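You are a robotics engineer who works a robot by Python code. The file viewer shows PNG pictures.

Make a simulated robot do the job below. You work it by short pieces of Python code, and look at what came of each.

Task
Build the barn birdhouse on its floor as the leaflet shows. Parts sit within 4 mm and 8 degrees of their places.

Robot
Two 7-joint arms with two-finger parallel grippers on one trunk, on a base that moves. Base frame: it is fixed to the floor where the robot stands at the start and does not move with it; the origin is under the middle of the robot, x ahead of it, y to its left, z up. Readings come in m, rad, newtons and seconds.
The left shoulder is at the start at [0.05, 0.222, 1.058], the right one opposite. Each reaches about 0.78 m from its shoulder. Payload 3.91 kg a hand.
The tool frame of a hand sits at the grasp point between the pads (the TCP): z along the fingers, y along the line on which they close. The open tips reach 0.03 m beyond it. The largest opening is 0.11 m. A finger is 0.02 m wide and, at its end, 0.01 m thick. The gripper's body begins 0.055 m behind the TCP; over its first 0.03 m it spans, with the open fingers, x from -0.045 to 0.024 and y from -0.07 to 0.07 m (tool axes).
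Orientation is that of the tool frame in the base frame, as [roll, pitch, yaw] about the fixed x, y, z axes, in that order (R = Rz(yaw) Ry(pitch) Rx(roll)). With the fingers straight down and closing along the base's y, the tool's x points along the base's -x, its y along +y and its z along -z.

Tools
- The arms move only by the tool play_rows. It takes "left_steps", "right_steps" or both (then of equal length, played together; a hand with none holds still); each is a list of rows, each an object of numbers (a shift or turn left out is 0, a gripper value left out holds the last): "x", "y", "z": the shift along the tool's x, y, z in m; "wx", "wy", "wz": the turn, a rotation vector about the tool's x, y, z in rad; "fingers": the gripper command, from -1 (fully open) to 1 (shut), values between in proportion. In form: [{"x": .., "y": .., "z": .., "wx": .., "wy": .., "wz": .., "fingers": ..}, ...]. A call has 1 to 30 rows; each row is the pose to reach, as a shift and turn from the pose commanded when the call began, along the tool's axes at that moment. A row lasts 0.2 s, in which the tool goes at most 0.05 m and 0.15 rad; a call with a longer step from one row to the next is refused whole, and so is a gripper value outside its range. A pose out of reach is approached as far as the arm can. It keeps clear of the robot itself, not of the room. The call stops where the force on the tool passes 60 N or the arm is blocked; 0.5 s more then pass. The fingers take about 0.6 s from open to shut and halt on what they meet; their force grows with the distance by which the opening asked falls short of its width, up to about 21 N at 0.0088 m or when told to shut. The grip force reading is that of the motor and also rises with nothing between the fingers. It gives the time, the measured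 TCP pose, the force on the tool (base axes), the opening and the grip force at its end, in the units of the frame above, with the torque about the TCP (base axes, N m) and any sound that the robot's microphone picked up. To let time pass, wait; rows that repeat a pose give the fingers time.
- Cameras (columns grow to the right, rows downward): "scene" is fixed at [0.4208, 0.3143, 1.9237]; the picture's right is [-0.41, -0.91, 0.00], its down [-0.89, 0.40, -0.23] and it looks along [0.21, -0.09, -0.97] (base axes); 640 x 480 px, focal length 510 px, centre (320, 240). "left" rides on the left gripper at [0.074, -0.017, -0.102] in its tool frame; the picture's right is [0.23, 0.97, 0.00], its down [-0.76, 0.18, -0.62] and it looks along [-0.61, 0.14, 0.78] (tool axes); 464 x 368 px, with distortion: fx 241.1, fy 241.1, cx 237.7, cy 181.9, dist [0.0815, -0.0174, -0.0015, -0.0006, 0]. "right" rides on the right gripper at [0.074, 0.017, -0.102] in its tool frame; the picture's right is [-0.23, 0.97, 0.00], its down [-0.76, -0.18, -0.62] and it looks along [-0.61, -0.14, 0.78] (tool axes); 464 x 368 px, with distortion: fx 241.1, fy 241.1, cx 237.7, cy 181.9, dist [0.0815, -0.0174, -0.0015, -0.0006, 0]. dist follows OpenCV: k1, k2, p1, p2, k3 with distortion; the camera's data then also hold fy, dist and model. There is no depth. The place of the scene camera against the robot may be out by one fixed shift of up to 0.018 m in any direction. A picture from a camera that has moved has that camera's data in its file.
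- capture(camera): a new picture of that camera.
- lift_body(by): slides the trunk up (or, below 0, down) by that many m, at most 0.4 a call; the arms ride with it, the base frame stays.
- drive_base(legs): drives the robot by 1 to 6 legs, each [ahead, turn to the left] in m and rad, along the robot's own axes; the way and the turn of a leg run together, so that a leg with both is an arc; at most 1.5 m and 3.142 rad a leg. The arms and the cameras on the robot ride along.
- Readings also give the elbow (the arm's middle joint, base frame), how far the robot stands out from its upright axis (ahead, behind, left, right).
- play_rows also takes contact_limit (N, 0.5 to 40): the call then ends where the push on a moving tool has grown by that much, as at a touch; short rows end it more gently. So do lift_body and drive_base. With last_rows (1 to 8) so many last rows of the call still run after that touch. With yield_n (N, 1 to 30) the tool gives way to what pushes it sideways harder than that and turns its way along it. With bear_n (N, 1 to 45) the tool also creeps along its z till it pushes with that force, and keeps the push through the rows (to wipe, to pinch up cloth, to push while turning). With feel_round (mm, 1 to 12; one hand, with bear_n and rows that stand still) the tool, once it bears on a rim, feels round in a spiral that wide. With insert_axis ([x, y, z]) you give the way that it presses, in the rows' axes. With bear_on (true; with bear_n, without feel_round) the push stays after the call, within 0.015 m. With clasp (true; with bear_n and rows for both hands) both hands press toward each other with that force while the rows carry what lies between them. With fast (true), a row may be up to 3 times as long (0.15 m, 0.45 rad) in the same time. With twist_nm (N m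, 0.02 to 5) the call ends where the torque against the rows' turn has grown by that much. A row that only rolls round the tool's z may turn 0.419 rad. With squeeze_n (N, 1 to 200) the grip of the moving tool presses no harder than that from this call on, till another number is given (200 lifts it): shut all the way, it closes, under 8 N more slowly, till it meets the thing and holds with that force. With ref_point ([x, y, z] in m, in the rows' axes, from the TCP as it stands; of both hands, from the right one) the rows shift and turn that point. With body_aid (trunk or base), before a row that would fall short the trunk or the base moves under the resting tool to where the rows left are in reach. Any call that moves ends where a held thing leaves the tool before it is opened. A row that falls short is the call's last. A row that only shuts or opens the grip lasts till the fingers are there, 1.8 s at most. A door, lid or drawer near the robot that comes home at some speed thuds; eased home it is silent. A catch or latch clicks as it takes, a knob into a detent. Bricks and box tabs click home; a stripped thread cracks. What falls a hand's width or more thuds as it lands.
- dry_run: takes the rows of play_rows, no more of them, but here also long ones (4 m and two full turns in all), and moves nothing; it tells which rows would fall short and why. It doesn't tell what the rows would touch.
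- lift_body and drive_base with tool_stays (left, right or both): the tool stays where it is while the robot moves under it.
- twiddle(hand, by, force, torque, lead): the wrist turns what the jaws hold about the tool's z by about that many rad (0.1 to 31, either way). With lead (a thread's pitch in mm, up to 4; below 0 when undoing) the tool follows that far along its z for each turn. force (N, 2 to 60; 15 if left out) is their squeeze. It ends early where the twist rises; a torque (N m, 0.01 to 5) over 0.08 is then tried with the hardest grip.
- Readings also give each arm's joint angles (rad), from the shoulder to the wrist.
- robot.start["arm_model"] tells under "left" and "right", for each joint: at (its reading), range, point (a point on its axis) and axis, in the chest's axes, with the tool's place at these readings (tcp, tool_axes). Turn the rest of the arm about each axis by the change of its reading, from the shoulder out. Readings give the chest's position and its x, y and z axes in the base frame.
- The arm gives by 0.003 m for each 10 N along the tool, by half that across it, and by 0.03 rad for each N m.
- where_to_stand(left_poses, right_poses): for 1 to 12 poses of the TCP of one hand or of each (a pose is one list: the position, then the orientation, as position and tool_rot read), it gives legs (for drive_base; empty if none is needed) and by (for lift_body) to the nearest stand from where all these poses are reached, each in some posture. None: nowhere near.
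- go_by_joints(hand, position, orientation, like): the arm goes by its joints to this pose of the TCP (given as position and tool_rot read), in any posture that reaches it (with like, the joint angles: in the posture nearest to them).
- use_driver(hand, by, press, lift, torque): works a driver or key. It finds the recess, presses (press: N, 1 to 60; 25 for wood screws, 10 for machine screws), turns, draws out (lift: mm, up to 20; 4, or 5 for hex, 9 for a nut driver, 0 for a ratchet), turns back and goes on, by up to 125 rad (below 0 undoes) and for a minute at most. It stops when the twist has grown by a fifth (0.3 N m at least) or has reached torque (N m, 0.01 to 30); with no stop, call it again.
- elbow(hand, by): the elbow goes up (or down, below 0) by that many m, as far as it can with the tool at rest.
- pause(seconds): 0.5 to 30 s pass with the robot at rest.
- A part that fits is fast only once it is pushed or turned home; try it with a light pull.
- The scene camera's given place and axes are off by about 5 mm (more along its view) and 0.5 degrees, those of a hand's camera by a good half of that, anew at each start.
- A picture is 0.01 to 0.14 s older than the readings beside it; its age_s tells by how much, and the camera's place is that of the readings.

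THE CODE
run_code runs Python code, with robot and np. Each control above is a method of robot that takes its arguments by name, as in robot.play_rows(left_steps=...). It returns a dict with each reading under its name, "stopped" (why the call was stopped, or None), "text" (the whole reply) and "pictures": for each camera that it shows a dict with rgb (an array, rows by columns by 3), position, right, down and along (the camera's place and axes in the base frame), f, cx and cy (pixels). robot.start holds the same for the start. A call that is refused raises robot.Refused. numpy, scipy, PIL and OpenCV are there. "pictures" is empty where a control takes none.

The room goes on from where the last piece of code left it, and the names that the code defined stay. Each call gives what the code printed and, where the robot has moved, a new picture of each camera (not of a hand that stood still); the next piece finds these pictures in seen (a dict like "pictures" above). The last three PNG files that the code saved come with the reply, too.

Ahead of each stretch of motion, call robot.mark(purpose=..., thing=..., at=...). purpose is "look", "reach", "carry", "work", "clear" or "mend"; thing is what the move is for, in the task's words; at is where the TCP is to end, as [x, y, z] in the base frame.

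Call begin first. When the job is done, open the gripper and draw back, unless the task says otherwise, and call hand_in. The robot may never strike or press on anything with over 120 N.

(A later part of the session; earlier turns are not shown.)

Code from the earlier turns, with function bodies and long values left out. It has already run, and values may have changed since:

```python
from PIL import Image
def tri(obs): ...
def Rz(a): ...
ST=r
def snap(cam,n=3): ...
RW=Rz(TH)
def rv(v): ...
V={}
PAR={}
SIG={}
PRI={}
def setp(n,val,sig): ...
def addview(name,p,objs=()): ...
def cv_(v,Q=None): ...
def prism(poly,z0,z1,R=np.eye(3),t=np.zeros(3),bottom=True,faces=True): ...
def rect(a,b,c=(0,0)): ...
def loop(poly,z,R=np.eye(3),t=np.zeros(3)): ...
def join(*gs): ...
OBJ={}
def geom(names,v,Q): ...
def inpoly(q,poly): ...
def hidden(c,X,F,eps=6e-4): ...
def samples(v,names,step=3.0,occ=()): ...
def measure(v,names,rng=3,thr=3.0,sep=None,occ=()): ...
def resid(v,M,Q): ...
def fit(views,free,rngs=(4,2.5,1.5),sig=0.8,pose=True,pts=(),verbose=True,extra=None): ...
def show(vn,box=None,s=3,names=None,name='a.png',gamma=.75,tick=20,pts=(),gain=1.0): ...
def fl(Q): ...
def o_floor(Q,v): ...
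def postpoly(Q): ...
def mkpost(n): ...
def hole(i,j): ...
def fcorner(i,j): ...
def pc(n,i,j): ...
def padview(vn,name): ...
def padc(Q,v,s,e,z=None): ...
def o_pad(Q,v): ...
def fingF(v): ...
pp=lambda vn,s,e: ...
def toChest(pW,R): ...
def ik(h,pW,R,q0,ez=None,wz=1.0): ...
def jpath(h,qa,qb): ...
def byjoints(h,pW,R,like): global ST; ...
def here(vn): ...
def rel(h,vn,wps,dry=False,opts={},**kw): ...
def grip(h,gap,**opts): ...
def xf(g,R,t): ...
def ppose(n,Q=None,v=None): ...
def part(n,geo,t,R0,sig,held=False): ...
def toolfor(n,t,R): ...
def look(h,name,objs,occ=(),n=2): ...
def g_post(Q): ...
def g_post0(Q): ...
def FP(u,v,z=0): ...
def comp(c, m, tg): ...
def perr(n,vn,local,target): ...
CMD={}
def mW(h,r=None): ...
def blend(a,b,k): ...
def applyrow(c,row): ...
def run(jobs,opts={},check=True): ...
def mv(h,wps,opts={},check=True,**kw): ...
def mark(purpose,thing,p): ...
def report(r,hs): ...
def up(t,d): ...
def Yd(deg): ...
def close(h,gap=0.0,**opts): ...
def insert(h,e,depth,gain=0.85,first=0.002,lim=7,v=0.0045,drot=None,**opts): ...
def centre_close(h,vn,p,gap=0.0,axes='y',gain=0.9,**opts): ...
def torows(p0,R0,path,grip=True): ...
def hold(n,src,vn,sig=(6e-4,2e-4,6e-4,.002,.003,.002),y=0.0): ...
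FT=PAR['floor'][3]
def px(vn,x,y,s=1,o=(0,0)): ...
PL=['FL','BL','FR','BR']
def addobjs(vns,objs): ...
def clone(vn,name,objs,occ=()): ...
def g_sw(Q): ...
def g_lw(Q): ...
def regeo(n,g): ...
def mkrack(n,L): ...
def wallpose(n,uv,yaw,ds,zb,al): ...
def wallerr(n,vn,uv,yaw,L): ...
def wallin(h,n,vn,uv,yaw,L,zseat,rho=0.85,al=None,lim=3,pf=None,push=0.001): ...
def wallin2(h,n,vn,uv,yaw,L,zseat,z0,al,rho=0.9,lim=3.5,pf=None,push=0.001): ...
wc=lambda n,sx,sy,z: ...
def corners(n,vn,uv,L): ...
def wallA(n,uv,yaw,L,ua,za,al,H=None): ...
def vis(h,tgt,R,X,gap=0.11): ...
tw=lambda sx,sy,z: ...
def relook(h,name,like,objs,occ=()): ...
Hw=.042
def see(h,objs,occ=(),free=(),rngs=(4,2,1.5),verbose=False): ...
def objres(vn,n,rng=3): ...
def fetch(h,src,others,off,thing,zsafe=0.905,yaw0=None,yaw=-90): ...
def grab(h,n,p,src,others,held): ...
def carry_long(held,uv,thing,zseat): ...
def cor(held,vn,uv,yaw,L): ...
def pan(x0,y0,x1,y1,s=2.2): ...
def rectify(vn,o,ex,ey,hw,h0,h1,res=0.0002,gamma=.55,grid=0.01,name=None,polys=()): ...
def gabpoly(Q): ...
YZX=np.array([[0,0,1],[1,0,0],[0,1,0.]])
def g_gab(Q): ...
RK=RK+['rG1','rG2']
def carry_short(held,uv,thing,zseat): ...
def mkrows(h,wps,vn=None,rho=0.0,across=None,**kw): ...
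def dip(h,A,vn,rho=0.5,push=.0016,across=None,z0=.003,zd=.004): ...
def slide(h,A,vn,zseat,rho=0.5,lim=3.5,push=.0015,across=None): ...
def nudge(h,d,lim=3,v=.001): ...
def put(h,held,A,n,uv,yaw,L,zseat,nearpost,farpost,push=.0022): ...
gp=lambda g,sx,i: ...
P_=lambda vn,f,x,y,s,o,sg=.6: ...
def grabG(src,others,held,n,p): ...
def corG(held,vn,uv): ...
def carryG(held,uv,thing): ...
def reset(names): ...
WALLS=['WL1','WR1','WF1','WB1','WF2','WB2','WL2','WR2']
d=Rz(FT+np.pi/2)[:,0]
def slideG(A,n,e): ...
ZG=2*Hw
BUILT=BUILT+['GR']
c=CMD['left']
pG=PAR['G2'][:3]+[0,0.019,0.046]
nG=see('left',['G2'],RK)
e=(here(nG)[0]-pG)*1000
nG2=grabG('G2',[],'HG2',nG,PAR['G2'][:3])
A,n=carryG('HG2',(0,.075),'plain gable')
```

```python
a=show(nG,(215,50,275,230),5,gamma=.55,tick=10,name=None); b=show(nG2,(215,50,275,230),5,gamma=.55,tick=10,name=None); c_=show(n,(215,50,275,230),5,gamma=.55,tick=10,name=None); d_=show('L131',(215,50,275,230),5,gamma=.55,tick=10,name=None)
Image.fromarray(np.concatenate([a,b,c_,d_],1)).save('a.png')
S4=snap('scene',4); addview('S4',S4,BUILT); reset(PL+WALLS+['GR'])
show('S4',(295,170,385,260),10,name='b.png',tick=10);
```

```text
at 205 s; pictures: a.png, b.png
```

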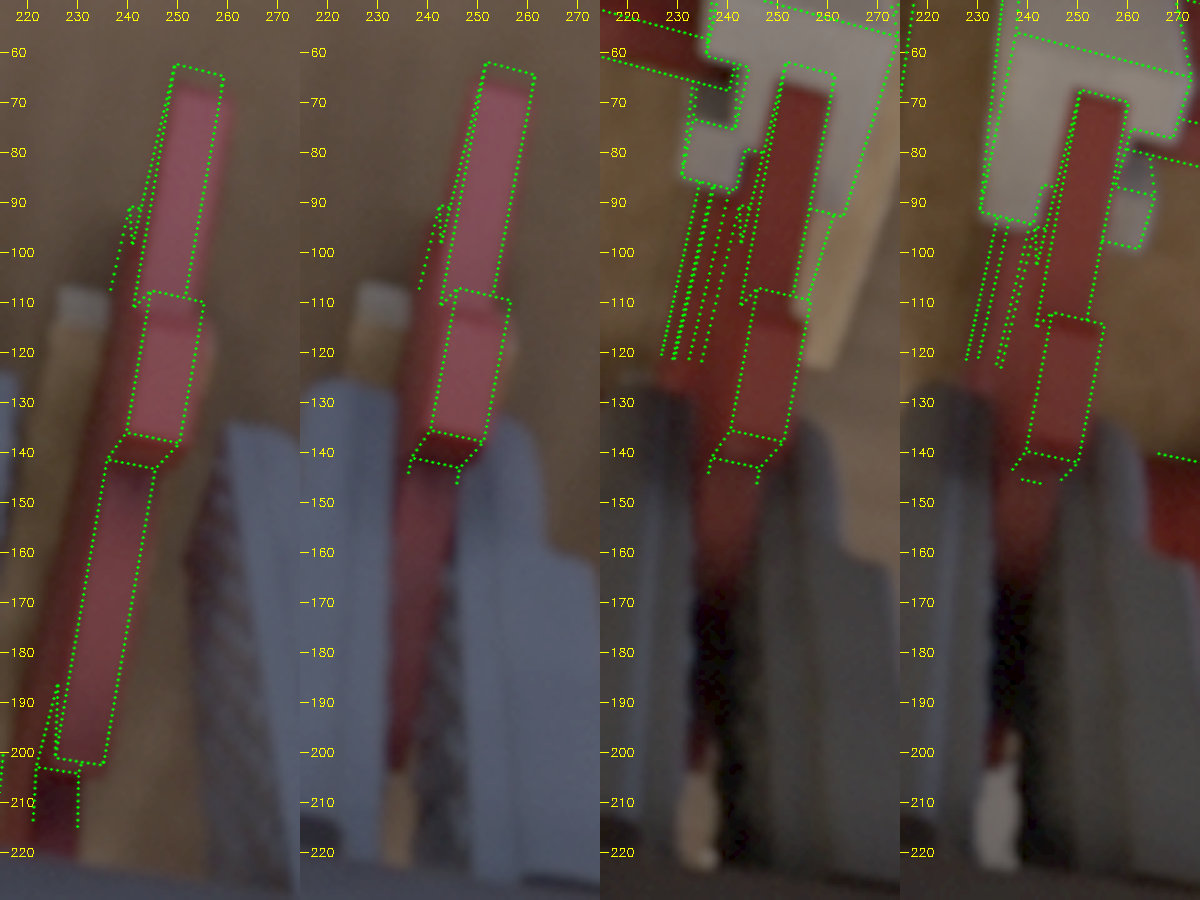

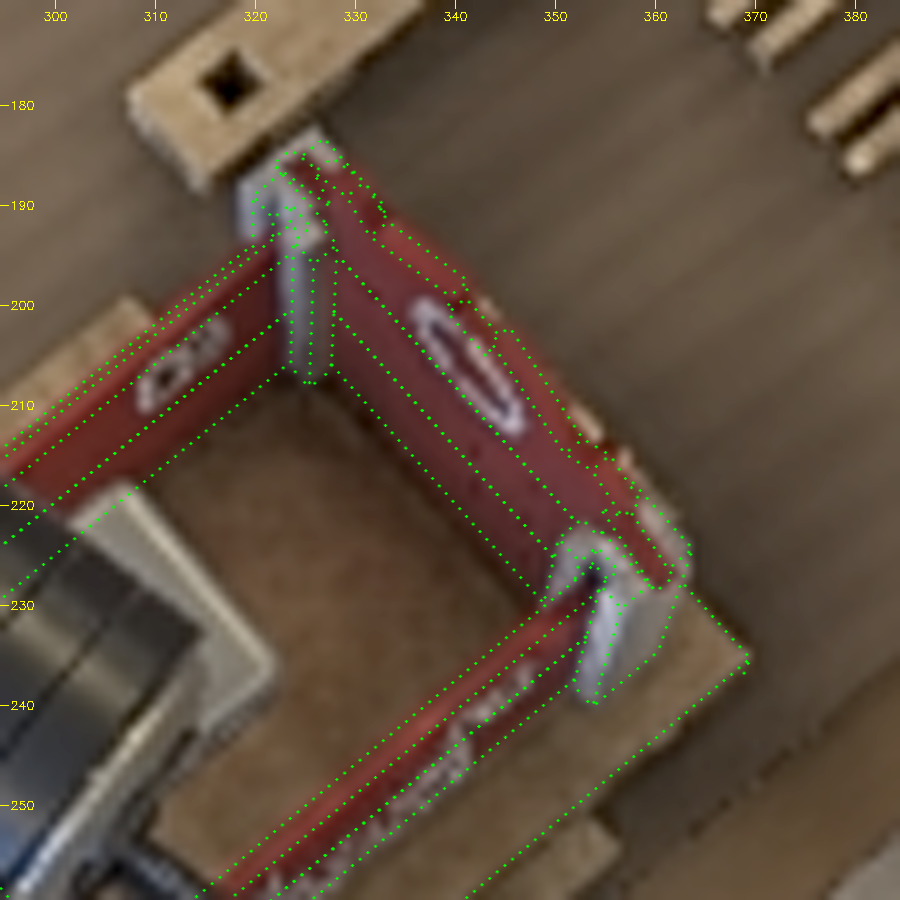

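```python
hp=lambda g,vn,sx,i:(lambda Q:(lambda R,t:t+R@np.array([sx*.0025,*gabpoly(Q)[i]]))(*ppose(g,Q,V[vn])))
PAR['HG2'][0]=PRI['HG2'][0]=-0.0187; PAR['HG2'][2]=PRI['HG2'][2]=0.0446
PAR['BR'][0]+=0.0025; PAR['BR'][4]=0.026; PAR['FL'][0]-=0.001
SIG['BR'][:]=[.003,.002,.0004,.02,.03,.03]
fit([n],['HG2','WF2','WB2','WR2','BR','FL','GR'],rngs=(2,1.5),pts=[(n,hp('HG2',n,-1,2),251,66.3,.4),(n,hp('HG2',n,1,2),260.5,68.8,.4)]); print(corG('HG2',n,(0,.075)))
a,b=corG('HG2',n,(0,.075))
dip('left',A,n,across=(d,a[0]/1000-(PAR['FL'][1]-PRI['FL'][1])),push=.002,rho=.7,zd=.003)
n=see('left',BUILT+['HG2'],free=['FL','WF2','WB2'],rngs=(3,2,1.5),verbose=True); print(corG('HG2',n,(0,.075)),objres(n,'HG2'))
show(n,(0,0,300,230),4,gamma=.55);
```

```text
{'L136': (741, 0.28)}
  HG2 [-18.3   0.2  44.    0.5   0.5   1. ] +- [0.1 0.1 0.5 1.8 2.7 1.7]
  WF2 [-59.7   8.6 849.7  -0.7   4.7   4.1] +- [0.3 1.  0.9 9.5 3.1 3.5]
  WB2 [ 40.9   8.7 851.2   2.6  55.   -3.5] +- [ 0.7  1.   0.7  7.7 12.1  7.5]
  WR2 [ -9.8 -66.4 850.3  -3.9   0.3   0.1] +- [ 1.   0.7  0.8 11.   9.3  8.9]
  BR [ 43.9 -65.6 861.1  -5.4  15.4  41. ] +- [ 0.6  0.4  0.4  4.3  5.  10.7]
  FL [-61.   83.9 861.3  -3.5  -2.2   9. ] +- [0.2 0.2 0.4 3.  4.4 8.5]
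  GR [ -9.  -65.9 850.8   0.2 -18.1   6.2] +- [ 0.7  0.6  0.7  5.  15.2 13.4]
  v_L136 [ 0.1 -0.8 -0.8  0.2  0.3 -0.7] +- [0.1 0.2 0.3 0.9 0.9 0.8]
[array([ 0.1, 40. ,  6.2]), array([ -0.1, -48.2,  14.4])]
left t 206.8 W [-34.8  82.1 902.6] yaw -0.2 F [ 0.  -0.2 -0.2] gap 0.0053 21.0 q [ 1.68  0.6  -1.63  1.99  1.56 -1.52  1.38]
   err [ 0.8 -1.4 -1.1] [-5.8  0.9 -8.2] rows 7
{'L137': (798, 0.32)}
  FL [-62.1  82.9 860.9   1.8   0.8  -3.4] +- [0.2 0.2 0.4 3.5 3.  9.7]
  WF2 [-60.8   8.6 849.2  -2.7  -5.3   4.2] +- [0.4 1.  0.9 9.2 3.2 3.7]
  WB2 [ 41.1   8.7 851.2  -5.4  32.5   4.8] +- [ 0.7  1.   0.7  6.9 14.5  7.7]
  v_L137 [-0.1  0.5 -0.2  0.   0.5  1.2] +- [0.1 0.1 0.1 0.9 0.9 0.6]
[array([-0.7, 46.5, -4.5]), array([ -1. , -41.7,   4.1])] (63, 0.31)
at 207 s; pictures: scene, left, a.png
```

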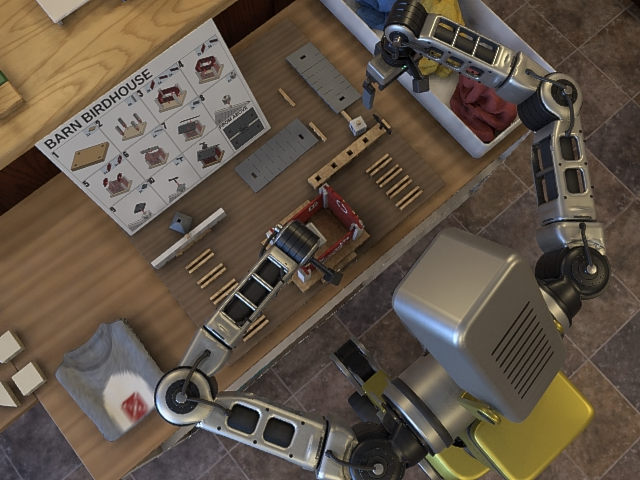

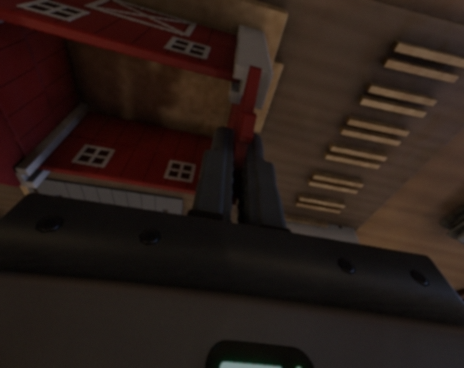

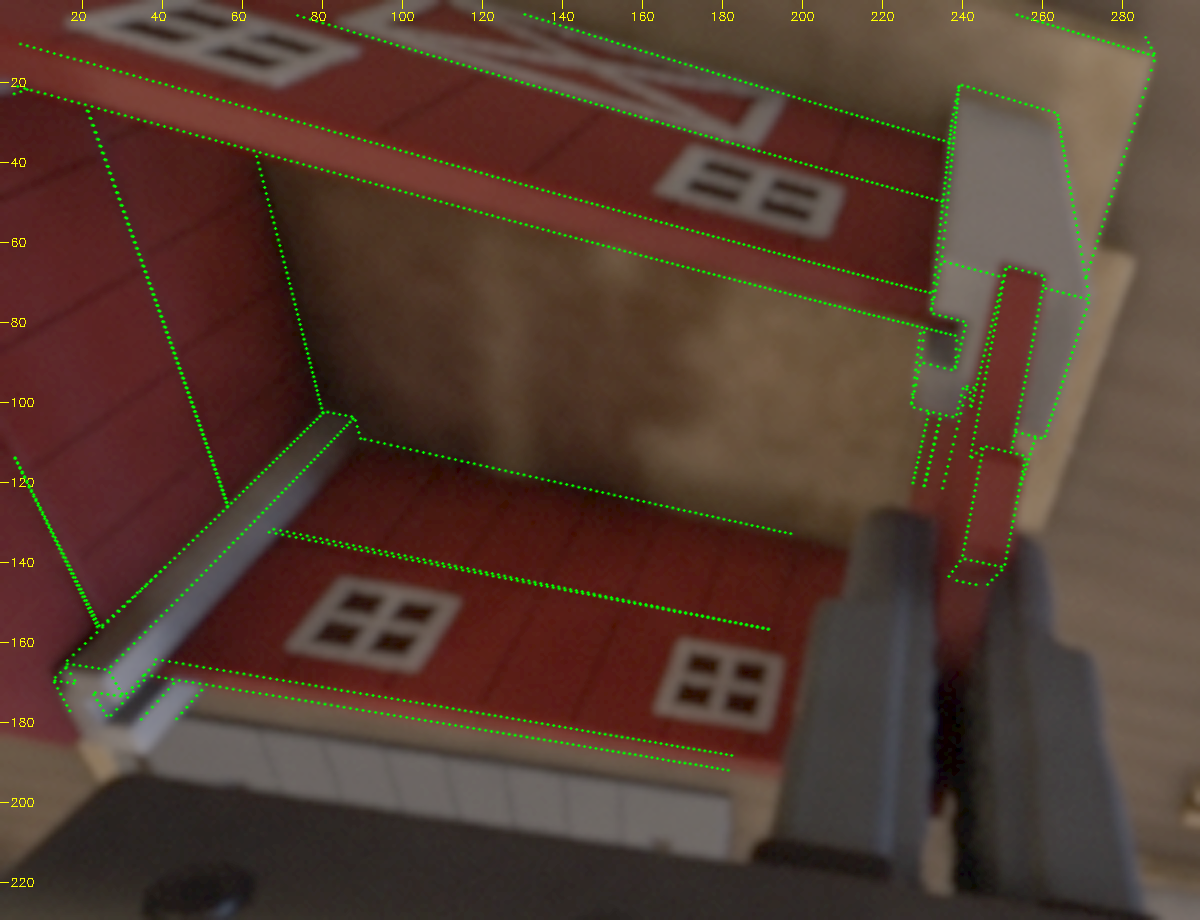

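```python
w=[A(-.001,-.005,4),A(-.001,-.006,0),A(0,-.008,0),A(0,-.0155,0)]
mv('left',w,vn=n,rho=.7,across=(d,-0.001),rad=0,v=[.002,.002,.002,.0025],w=.02,ease=False,opts=dict(contact_limit=3.5))
n=see('left',BUILT+['HG2'],free=['FL','WF2','WB2'],rngs=(3,2,1.5),verbose=True); print(corG('HG2',n,(0,.075)),objres(n,'HG2'))
# ridge: first guess
print(tri([px('R27',1240,621,7,(280,85)),px('S0',95,585,8,(140,190))]),tri([px('R27',105,803,7,(280,85)),px('S0',655,143,8,(140,190))]))
show('R126',(385,130,464,200),10,names=[],tick=10); show('L131',(310,205,460,265),8,names=[],name='b.png',gamma=.5,tick=10);
```

```text
left t 209.1 W [-29.   82.9 894.9] yaw 0.2 F [0.3 0.7 1. ] gap 0.0053 21.3 q [ 1.65  0.58 -1.62  1.88  1.63 -1.54  1.31]
  !! ["stopped in row 9 (left hand): the force on the tool changed by as much as was asked; the commanded pose now lies on the row's line, as far along as the tool got"]
   err [-0.2 -0.9 -0. ] [-4.7 -0.5 -3.4] rows 9
{'L138': (835, 0.32)}
  FL [-62.1  82.5 860.9  -5.3   0.7  23.3] +- [ 0.2  0.2  0.4  4.5  3.  12.3]
  WF2 [-59.6   8.6 849.5  -2.  -13.5   4.3] +- [0.3 1.  0.9 9.6 4.  3.3]
  WB2 [ 41.1   8.7 851.2  -8.1  48.4   8.1] +- [ 0.7  1.   0.7  7.2 11.8  7.4]
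  v_L138 [ 0.3 -0.6 -1.7  0.9 -0.5 -1.3] +- [0.1 0.1 0.2 0.9 0.9 0.6]
[array([ -0.7,  44.4, -11.1]), array([ -0.8, -44.2, -11. ])] (66, 0.28)
(array([0.1819, 0.3298, 0.7759]), [array([-2.8,  2.3]), array([-0.1,  1.7])]) (array([0.1879, 0.1275, 0.7675]), [array([-0.2,  0.1]), array([-0.1,  0.1])])
at 209 s; pictures: scene, left, a.png, b.png
```

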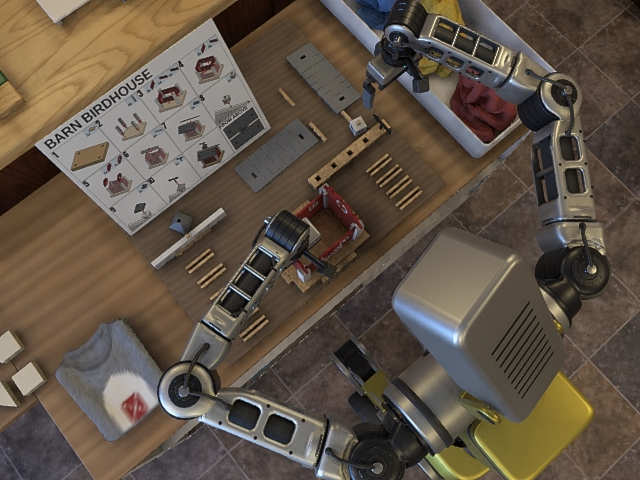

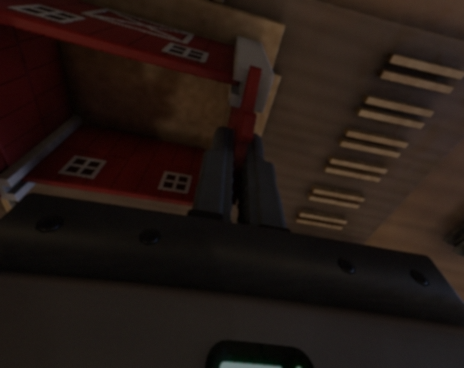

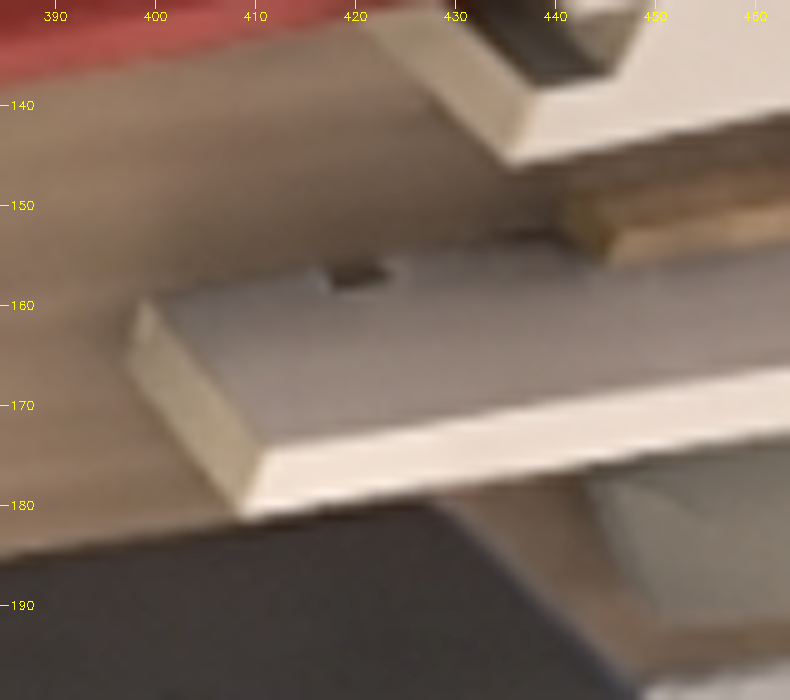

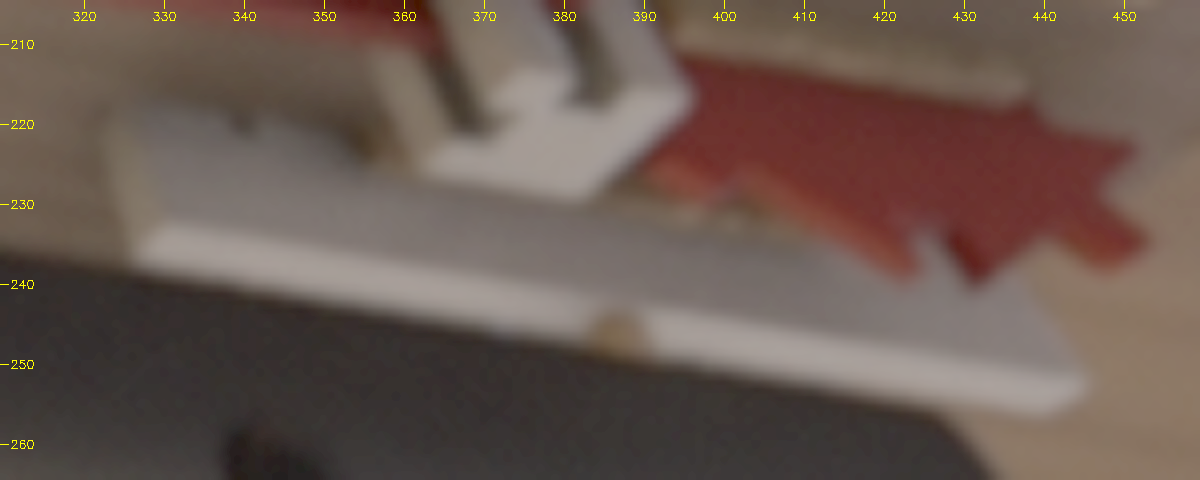

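```python
part('GL',g_gab,FP(0,.075,ZG),Rz(FT+np.pi/2),[.001,.001,.001,.005,.06,.015]); BUILT=BUILT+['GL']
# half width, half length, height, notch place, notch half, notch depth, peg half, peg height
setp('rid',[.006,.1025,.030,.075,.0035,.004,.0045,.010],[.001,.003,.004,.0005,.001,.002,.001,.004])
def ridpoly(Q):
    w,L,H,c,a,dp,pg,ph=Q['rid']; h=np.array([[c-a,0],[c-a,dp],[c+a,dp],[c+a,0],[L,0],[L,H]]); return np.concatenate([h,h[::-1]*[-1,1]])
def g_rid(Q):
    w,L,H,c,a,dp,pg,ph=Q['rid']; return join(prism(ridpoly(Q),-w,w,YZX),prism(rect(pg,pg),H,H+ph))
part('RD',g_rid,[.184,.228,.747],Rz(FT),[.005,.005,.001,.002,.01,.01])
OBJ['rRD']=lambda Q,v:join(*[prism(rect(.0035,.052,(s*.0105,0)),-.002,.0105,Rz(FT),Q['RD'][:3]) for s in(-1,1)])
RK=RK+['rRD']
rp=lambda sx,i:(lambda Q:(lambda R,t:t+R@np.array([sx*Q['rid'][0],*ridpoly(Q)[i]]))(*ppose('RD',Q)))
rv_=[clone('R126','R126r',['RD'],RK+['BL','WB2']),clone('R27','R27r',['RD'],RK+['G1','G2']),clone('L131','L131r',['RD'],RK+['BL','G2','WB2']),clone('L116','L116r',['RD'],RK+['G2']),clone('L3','L3r',['RD'],RK+['G2']),clone('S0','S0r',['RD'],RK)]
rpts=[P_('R126r',rp(-1,6),268,449,10,(385,130)),P_('R126r',rp(1,6),240,520,10,(385,130)),P_('R126r',rp(-1,7),147,297,10,(385,130)),
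P_('R27r',rp(-1,5),1241,621,7,(280,85)),P_('R27r',rp(1,5),1219,668,7,(280,85)),P_('R27r',rp(-1,4),1132,515,7,(280,85)),P_('R27r',rp(-1,7),86,703,7,(280,85)),
P_('L116r',rp(-1,4),960,216,4,(200,0)),P_('L116r',rp(-1,3),849,384,4,(200,0)),P_('L116r',rp(-1,0),812,430,4,(200,0)),
P_('S0r',rp(1,5),86,583,8,(140,190)),P_('S0r',rp(1,6),652,140,8,(140,190)),P_('L131r',rp(-1,5),1091,381,8,(310,205),1),P_('L131r',rp(-1,6),163,226,8,(310,205),1)]
fit(rv_,['rid','RD'],rngs=(0,0),pts=rpts,pose=False,verbose=False)
fit(rv_,['rid','RD'],rngs=(2,1.5),pts=rpts,pose=False)
show('L116r',(300,40,464,245),4,gamma=.6)
pr=PAR['RD'][:3]+[0,0.018,0.037]
for dz in(0,):
    print(ik('left',pr,Yd(-90),np.array([1.44,0.5,-1.66,.6,1.55,-1.37,-1.1])))
```

```text
{'R126r': (61, 0.74), 'R27r': (37, 0.61), 'L131r': (28, 0.2), 'L116r': (144, 0.09), 'L3r': (110, 0.33), 'S0r': (100, 0.07)}
  rid [  6.4 100.3  31.4  75.2   3.6   4.5   4.1   9.6] +- [0.1 0.1 0.2 0.2 0.2 0.2 0.1 0.2]
  RD [180.1 228.6 746.8   1.6   1.6   0.2] +- [0.2 0.1 0.2 1.6 6.  1.4]
(array([ 1.4173,  0.3528, -1.6336,  0.5842,  1.5877, -1.387 , -1.3327]), np.float64(3.276536030799147e-08), array([ 0.3326,  0.3063, -0.045 ]))
at 209 s; pictures: a.png
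```

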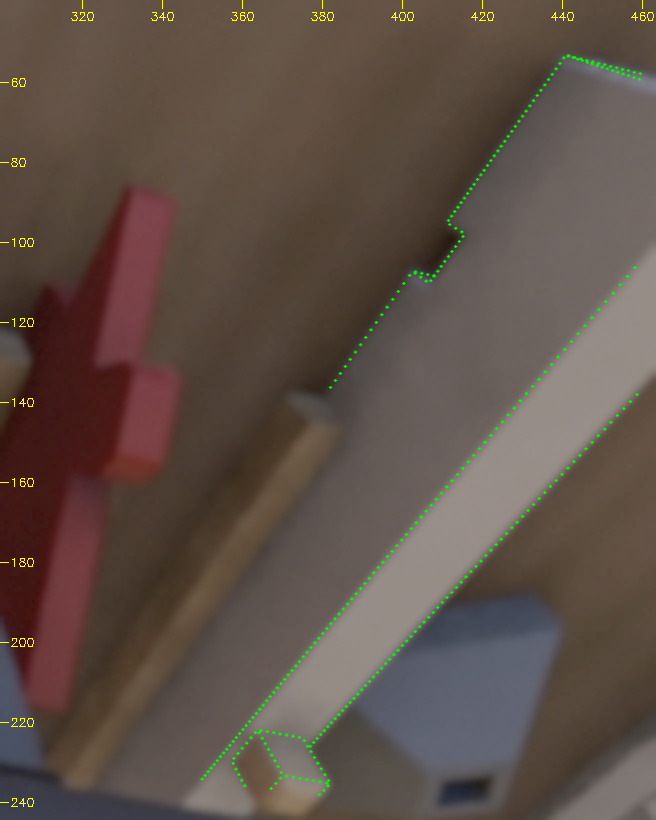

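```python
c=CMD['left']; pr=PAR['RD'][:3]+[0,0.010,0.0445]; mark('reach','ridge beam',pr)
mv('left',[(np.array([c[0][0],c[0][1],0.955]),Yd(0)),(np.array([pr[0]-0.04,pr[1]-0.03,0.92]),Yd(-72),0.027),(up(pr,0.05),Yd(-90)),(pr,Yd(-90))],pre=[(None,None,0.024)],rad=0.015,v=[0.03,0.045,0.035,0.02])
nR=see('left',['RD'],RK); print((here(nR)[0]-pr)*1000,objres(nR,'RD'))
show(nR,(160,0,464,245),3.5,gamma=.6);
```

```text
left t 213.5 W [181.5 238.6 793.9] yaw -90.0 F [-0.4  0.   8.9] gap 0.0264 0.0 q [ 1.41  0.33 -1.57  0.57  1.53 -1.41 -1.33]
   err [1.4 0.  2.6] [-2.  -6.6 -0.9] rows 19
[1.8587 0.8266 3.4147] (135, 0.4)
at 213 s; pictures: scene, left, a.png
```

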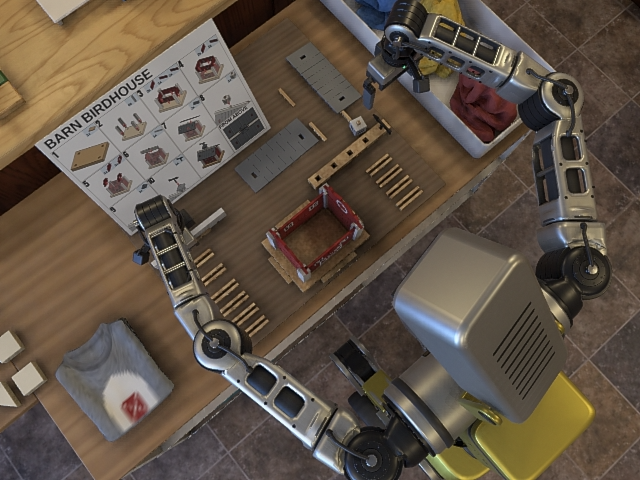

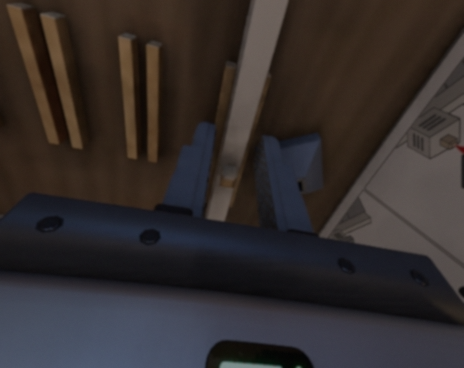

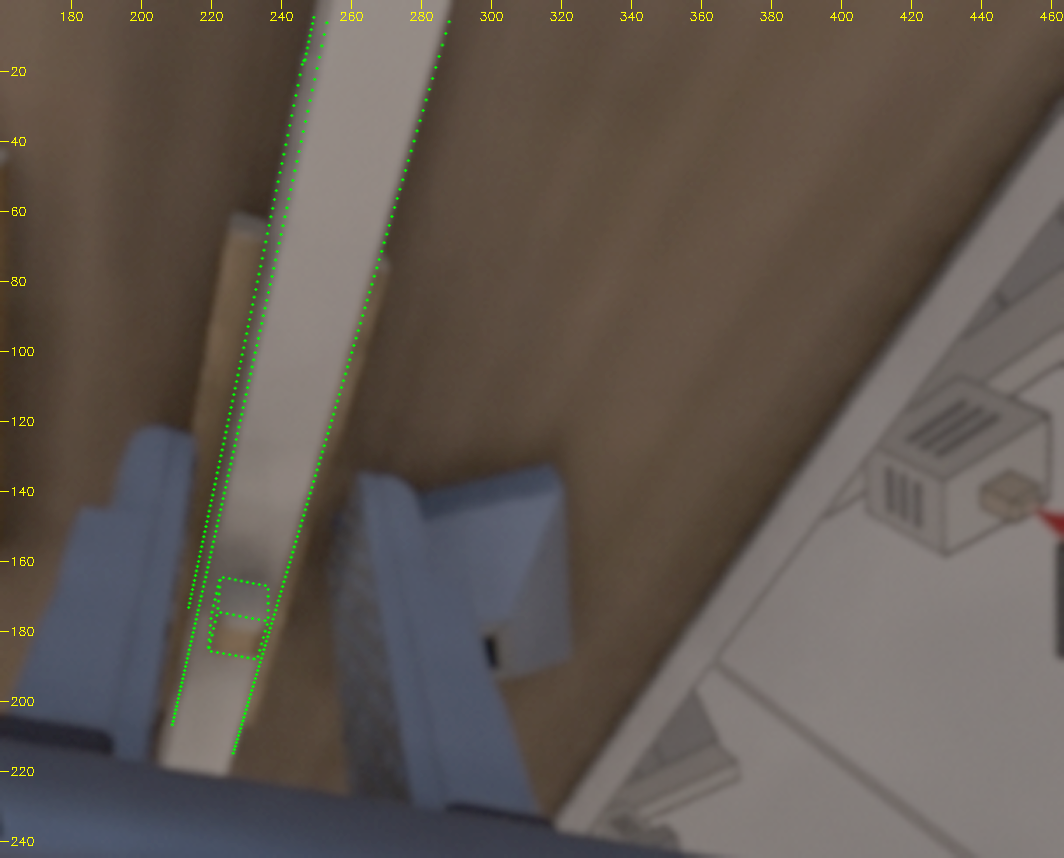

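```python
print('torque W',np.array(ST['left_ft_torque'])@RW)
c=CMD['left']
mv('left',[],pre=[(c[0]+[0,0,0.0045],None,None),(c[0]+[-0.001,0,0.0048],None,None),(None,None,0.0)],check=False)
nR2=see('left',['RD'],RK,rngs=(3,1.5)); print((here(nR2)[0]-PAR['RD'][:3])*1000,objres(nR2,'RD'))
a=show(nR2,(180,0,340,230),4,gamma=.6,name=None)
S5=snap('scene',2); Image.fromarray(a).save('a.png')
```

```text
torque W [-0.0736 -0.1452  0.05  ]
left t 214.6 W [179.3 237.2 793.6] yaw -90.2 F [-0.9  0.8 -0.3] gap 0.0108 21.5 q [ 1.41  0.35 -1.56  0.6   1.53 -1.42 -1.31]
   err [ 0.3 -1.3 -2.5] [-0.  -0.4 -3.9] rows 3
[-0.3262  9.5333 47.5572] (93, 0.27)
at 215 s; pictures: scene, left, a.png
```

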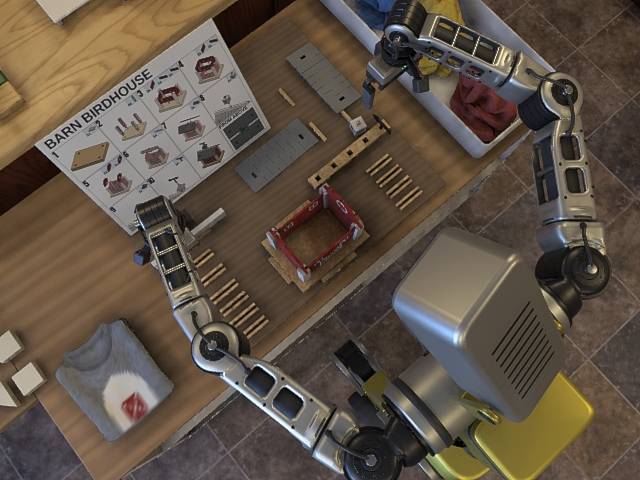

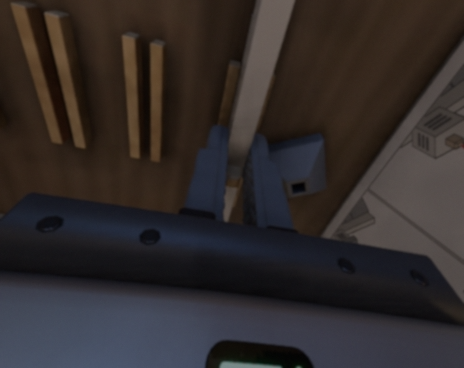

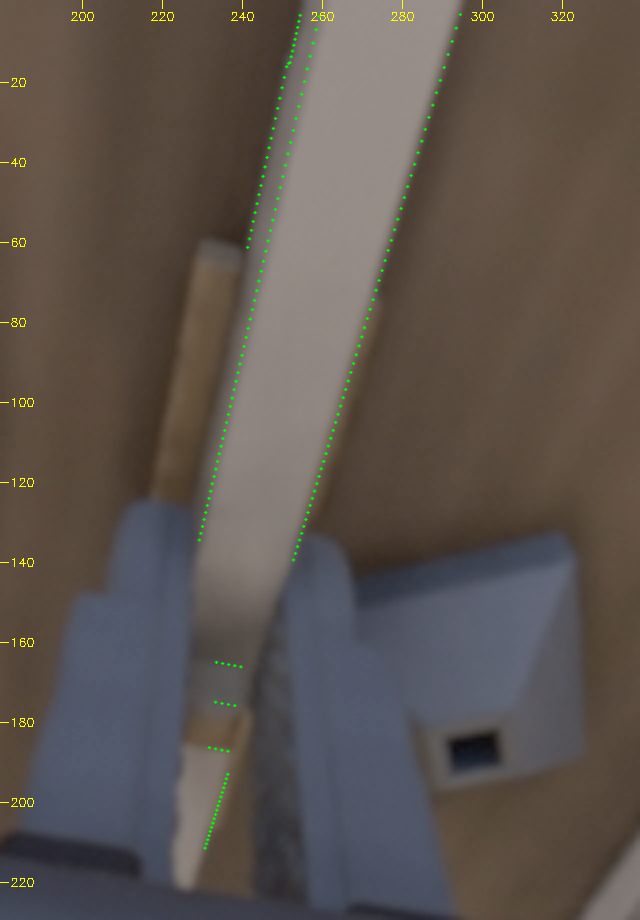

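```python
hold('HR','RD',nR2,sig=(.001,.0002,.001,.002,.003,.002)); print(PAR['HR']*1000)
gb=PAR['gab']; ZPK=gb[1]+(gb[2]-gb[4])*np.tan(gb[3]); ZRS=ZG+gb[5]-PAR['rid'][5]; print(ZPK,ZRS)
t,R=toolfor('HR',FP(0,0,ZG+ZPK+0.004),Rz(FT)); c=CMD['left'][0]
mark('carry','ridge beam',toolfor('HR',FP(0,0,ZRS),Rz(FT))[0])
mv('left',[(up(c,0.04),Yd(-90)),(np.array([c[0]-0.04,c[1]-0.01,t[2]+0.02]),Yd(-90)),(up(t,0.02),R),(t,R)],rad=[0.015,0.04,0.02],v=[0.02,0.04,0.045,0.01])
n=see('left',BUILT+['HR'],rngs=(3,2,1.5),verbose=True)
show(n,(60,0,464,240),3.5,gamma=.55);
S6=snap('scene',4); addview('S6',S6,BUILT); hw=ppose('HR',PAR,V[n]); part('tmpr',g_rid,hw[1],hw[0],[.003]*3+[.003]*3); V['S6']['objs']+=['tmpr']
show('S6',(295,170,385,260),9,name='b.png',tick=10);
```

```text
[-9.5447  0.     47.5552  0.      0.      0.    ]
0.053877792219102424 0.12147626330877256
left t 217.7 W [-10.   17.  953.9] yaw -90.0 F [-0.2 -0.3  0.4] gap 0.0108 21.0 q [ 1.71  0.34 -1.51  1.65  1.71 -1.66 -0.25]
   err [-0.1 -1.3 -1.8] [ 0.4 -0.6 -1.9] rows 14
{'L141': (676, 0.62)}
  v_L141 [ 1.4  0.4 -2.6 -1.   1.  -0.5] +- [0.1 0.1 0.2 0.9 0.8 0.7]
at 218 s; pictures: scene, left, a.png, b.png
```

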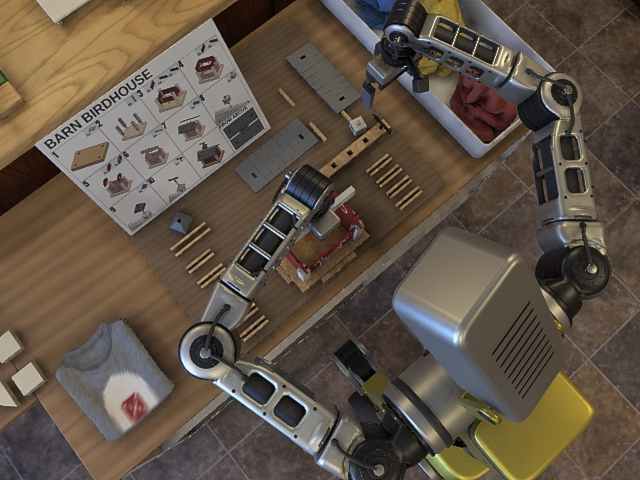

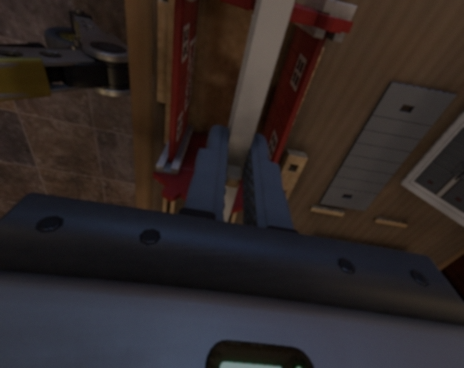

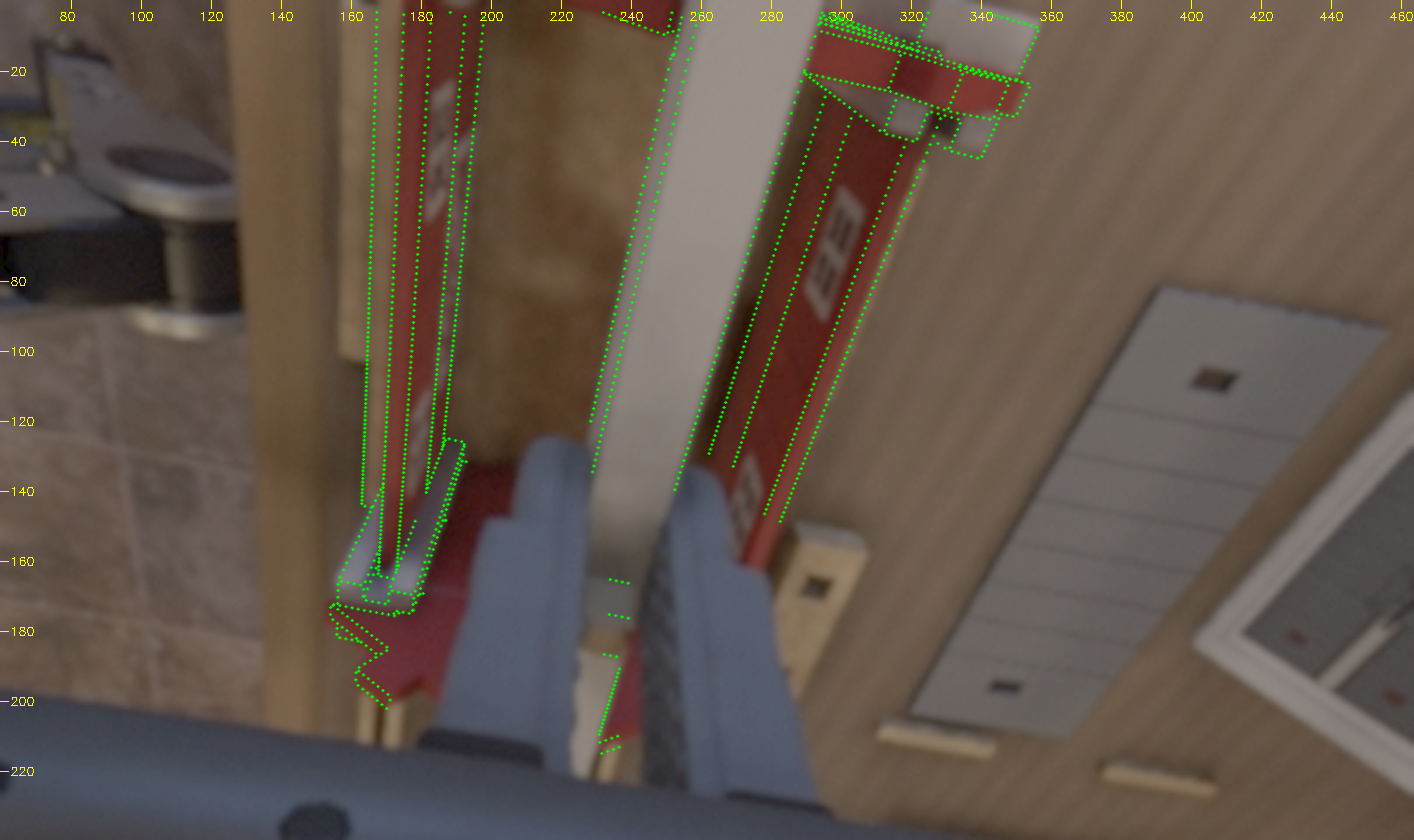

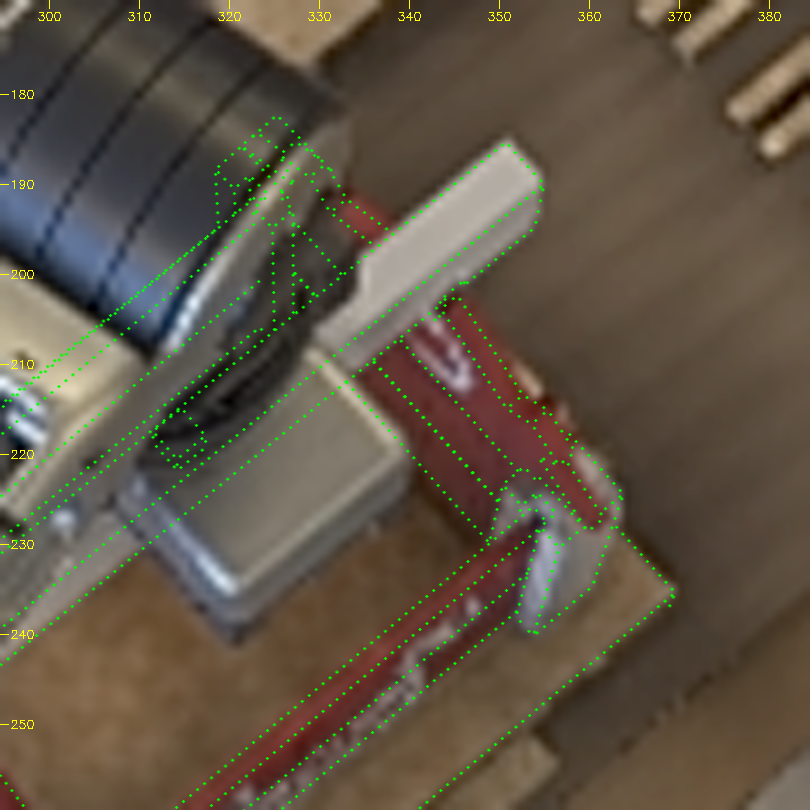

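```python
addview('S5',S5,BUILT)
SIG['FL'][:]=SIG['BL'][:]=SIG['FR'][:]=SIG['BR'][:]=[.002,.002,.0003,.015,.02,.03]
for g in('GL','GR'): SIG[g][:]=[.0015,.001,.0005,.005,.06,.015]
setp('sshift',[0,0],[.001,.001])
V['S6']['objs']=['floor','tmpr','GR','FR','WF2','WF1']; V['S6']['mask']=[[[200,100],[334,100],[334,200],[330,207],[341,220],[322,243],[305,226],[200,320]]]
fit(['S5','S6',n],PL+['GL','GR','WF2','WB2','WL2','WR2','tmpr'],rngs=(2,1.5,1.5))
def notcherr(Rr,tr):
    for g,s in(('GL',1),('GR',-1)):
        Rg,tg=ppose(g); a=tg+Rg@[0,0,PAR['gab'][5]+0.005]; b=tr+Rr@[0,s*.075,0]; print(g,'ridge - notch',((b-a)*1000).round(1))
print('hand'); notcherr(*ppose('HR',PAR,V[n])); print('scene'); notcherr(*ppose('tmpr'))
show('S5',(255,175,375,295),8,tick=10); show(n,(140,0,370,230),5,gamma=.55,name='b.png');
```

```text
{'S5': (185, 0.25), 'S6': (151, 0.21), 'L141': (663, 0.28)}
  FL [-60.7  83.1 861.1   6.3  -6.6   2.4] +- [ 0.8  0.7  0.3  9.8 10.2 29.5]
  BL [ 40.   84.6 861.1  -9.1   4.7  30. ] +- [ 0.2  0.4  0.3  6.3 15.6  8.5]
  FR [-61.4 -66.9 861.2  12.8 -15.1  -4.5] +- [ 0.3  0.4  0.3  6.7  5.3 20.3]
  BR [ 43.6 -65.  861.1  -1.   -0.2   0.9] +- [ 0.5  1.1  0.3 14.4 19.  28.7]
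  GL [-10.9  83.1 850.2  -0.1  20.    8. ] +- [0.3 0.4 0.5 4.4 5.6 2.3]
  GR [-10.5 -66.9 850.4   0.4 -14.1   2.2] +- [ 0.9  0.3  0.5  5.  23.6 12.2]
  WF2 [-60.9   9.5 849.6   5.4  -5.3   4. ] +- [ 0.2  0.7  0.8  9.2 29.8  3.4]
  WB2 [ 41.5   8.7 850.5  -4.3   4.7  11.3] +- [ 0.4  1.   0.9  9.6 15.1  4.4]
  WL2 [-10.   83.6 850.3   0.    0.    0. ] +- [ 1.  1.  1. 30. 10. 10.]
  WR2 [ -9.8 -66.6 850.2  20.6  -0.1   1.6] +- [ 1.   0.4  0.9 13.9  9.8  8.6]
  tmpr [ -8.6   7.2 905.   -0.1   0.7   0.8] +- [0.6 0.9 2.8 3.  2.9 2.1]
  v_L141 [ 0.7  0.3 -1.2  0.1  0.2 -0.3] +- [0.2 0.4 0.4 1.  0.9 0.9]
hand
GL ridge - notch [ 0.4 -0.4  8.9]
GR ridge - notch [ 1.4 -0.3  8.6]
scene
GL ridge - notch [ 1.4 -1.   7.8]
GR ridge - notch [ 2.5 -0.9  7.7]
at 218 s; pictures: a.png, b.png
```

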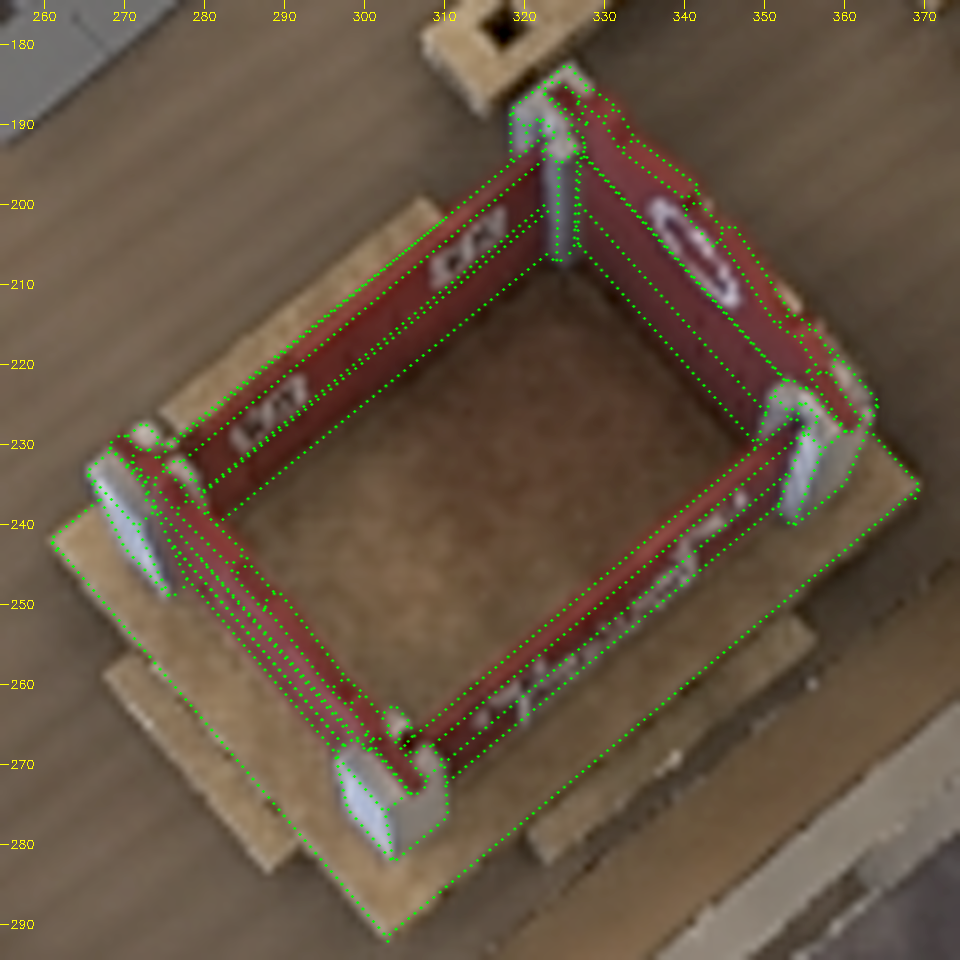

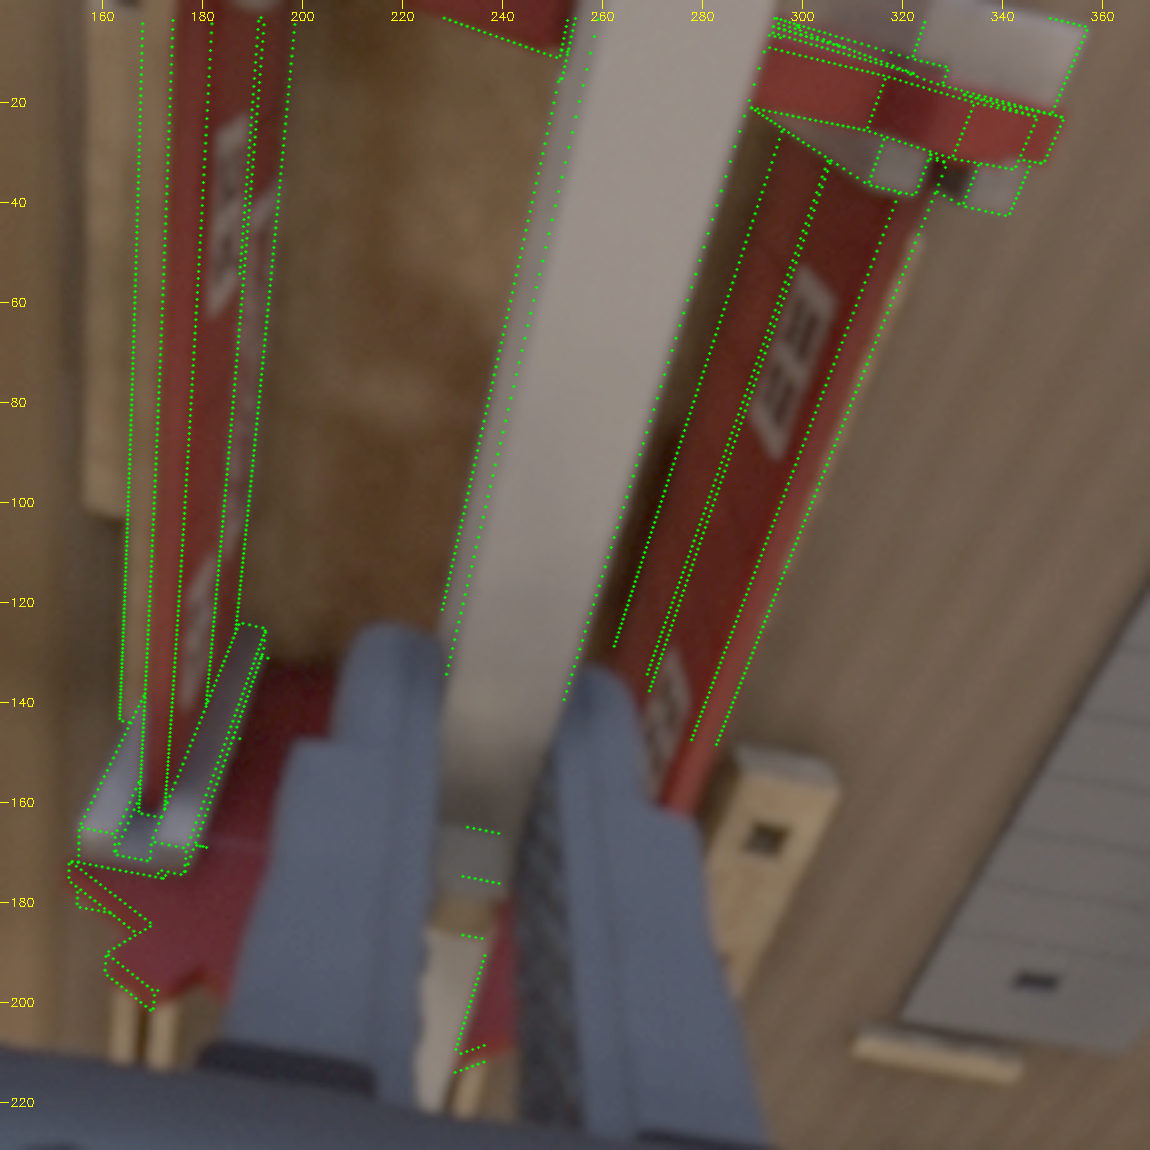

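```python
def shift(h,steps,drot=(0,0,0),v=.002,**opts):
    c=CMD[h]; Rb=RW@rv(drot)@c[1]
    return mv(h,[(c[0]+np.array(s),Rb) for s in steps],v=v,rad=0,ease=False,opts=opts)
shift('left',[[-.0008,.0005,0],[-.0008,.0005,-.0065]],drot=[0,0,-.005],contact_limit=2.2)
n=see('left',BUILT+['HR'],rngs=(3,2,1.5),free=['GL','GR'],verbose=True); notcherr(*ppose('HR',PAR,V[n])); print(objres(n,'HR'))
def scene(name,objs,mask=()):
    v=addview(name,snap('scene',4),objs); v['mask']=list(mask); return name
hw=ppose('HR',PAR,V[n]); part('tmpr',g_rid,hw[1],hw[0],[.003,.003,.001]+[.01,.003,.003])
scene('S7',['floor','tmpr','GR','FR','WF2','WF1'],V['S6']['mask']); fit(['S7'],['tmpr'],rngs=(2,1.5)); notcherr(*ppose('tmpr'))
a=show('S7',(320,175,370,225),12,tick=10,name=None); b=show(n,(220,0,340,120),5,gamma=.55,name=None); Image.fromarray(np.concatenate([a,b],1)).save('a.png')
```

```text
left t 218.8 W [-11.   18.9 946.6] yaw -90.2 F [-0.1 -0.1 -0.3] gap 0.0108 21.2 q [ 1.7   0.35 -1.52  1.66  1.7  -1.66 -0.25]
   err [-0.3  0.2 -2.6] [ 0.4 -1.6  1.1] rows 4
{'L142': (702, 0.34)}
  GL [-10.8  83.2 850.2  -0.1  20.5   6.6] +- [0.2 0.2 0.5 4.1 5.4 2. ]
  GR [ -9.8 -65.9 850.1  -0.6  -9.4   0.6] +- [ 0.7  0.8  0.5  4.9 23.3 13.9]
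  v_L142 [-0.2  0.6 -1.2 -0.1 -1.1  0.9] +- [0.1 0.1 0.2 0.9 0.8 0.6]
GL ridge - notch [-0.7  1.4  1.7]
GR ridge - notch [-0.7  0.4  1.8]
(116, 0.31)
{'S7': (158, 0.23)}
  tmpr [ -9.2   9.2 899.   -1.9   0.5   1. ] +- [0.3 0.6 1.  8.9 2.9 2.2]
GL ridge - notch [0.8 1.  1.6]
GR ridge - notch [1. 0. 2.]
at 219 s; pictures: scene, left, a.png
```

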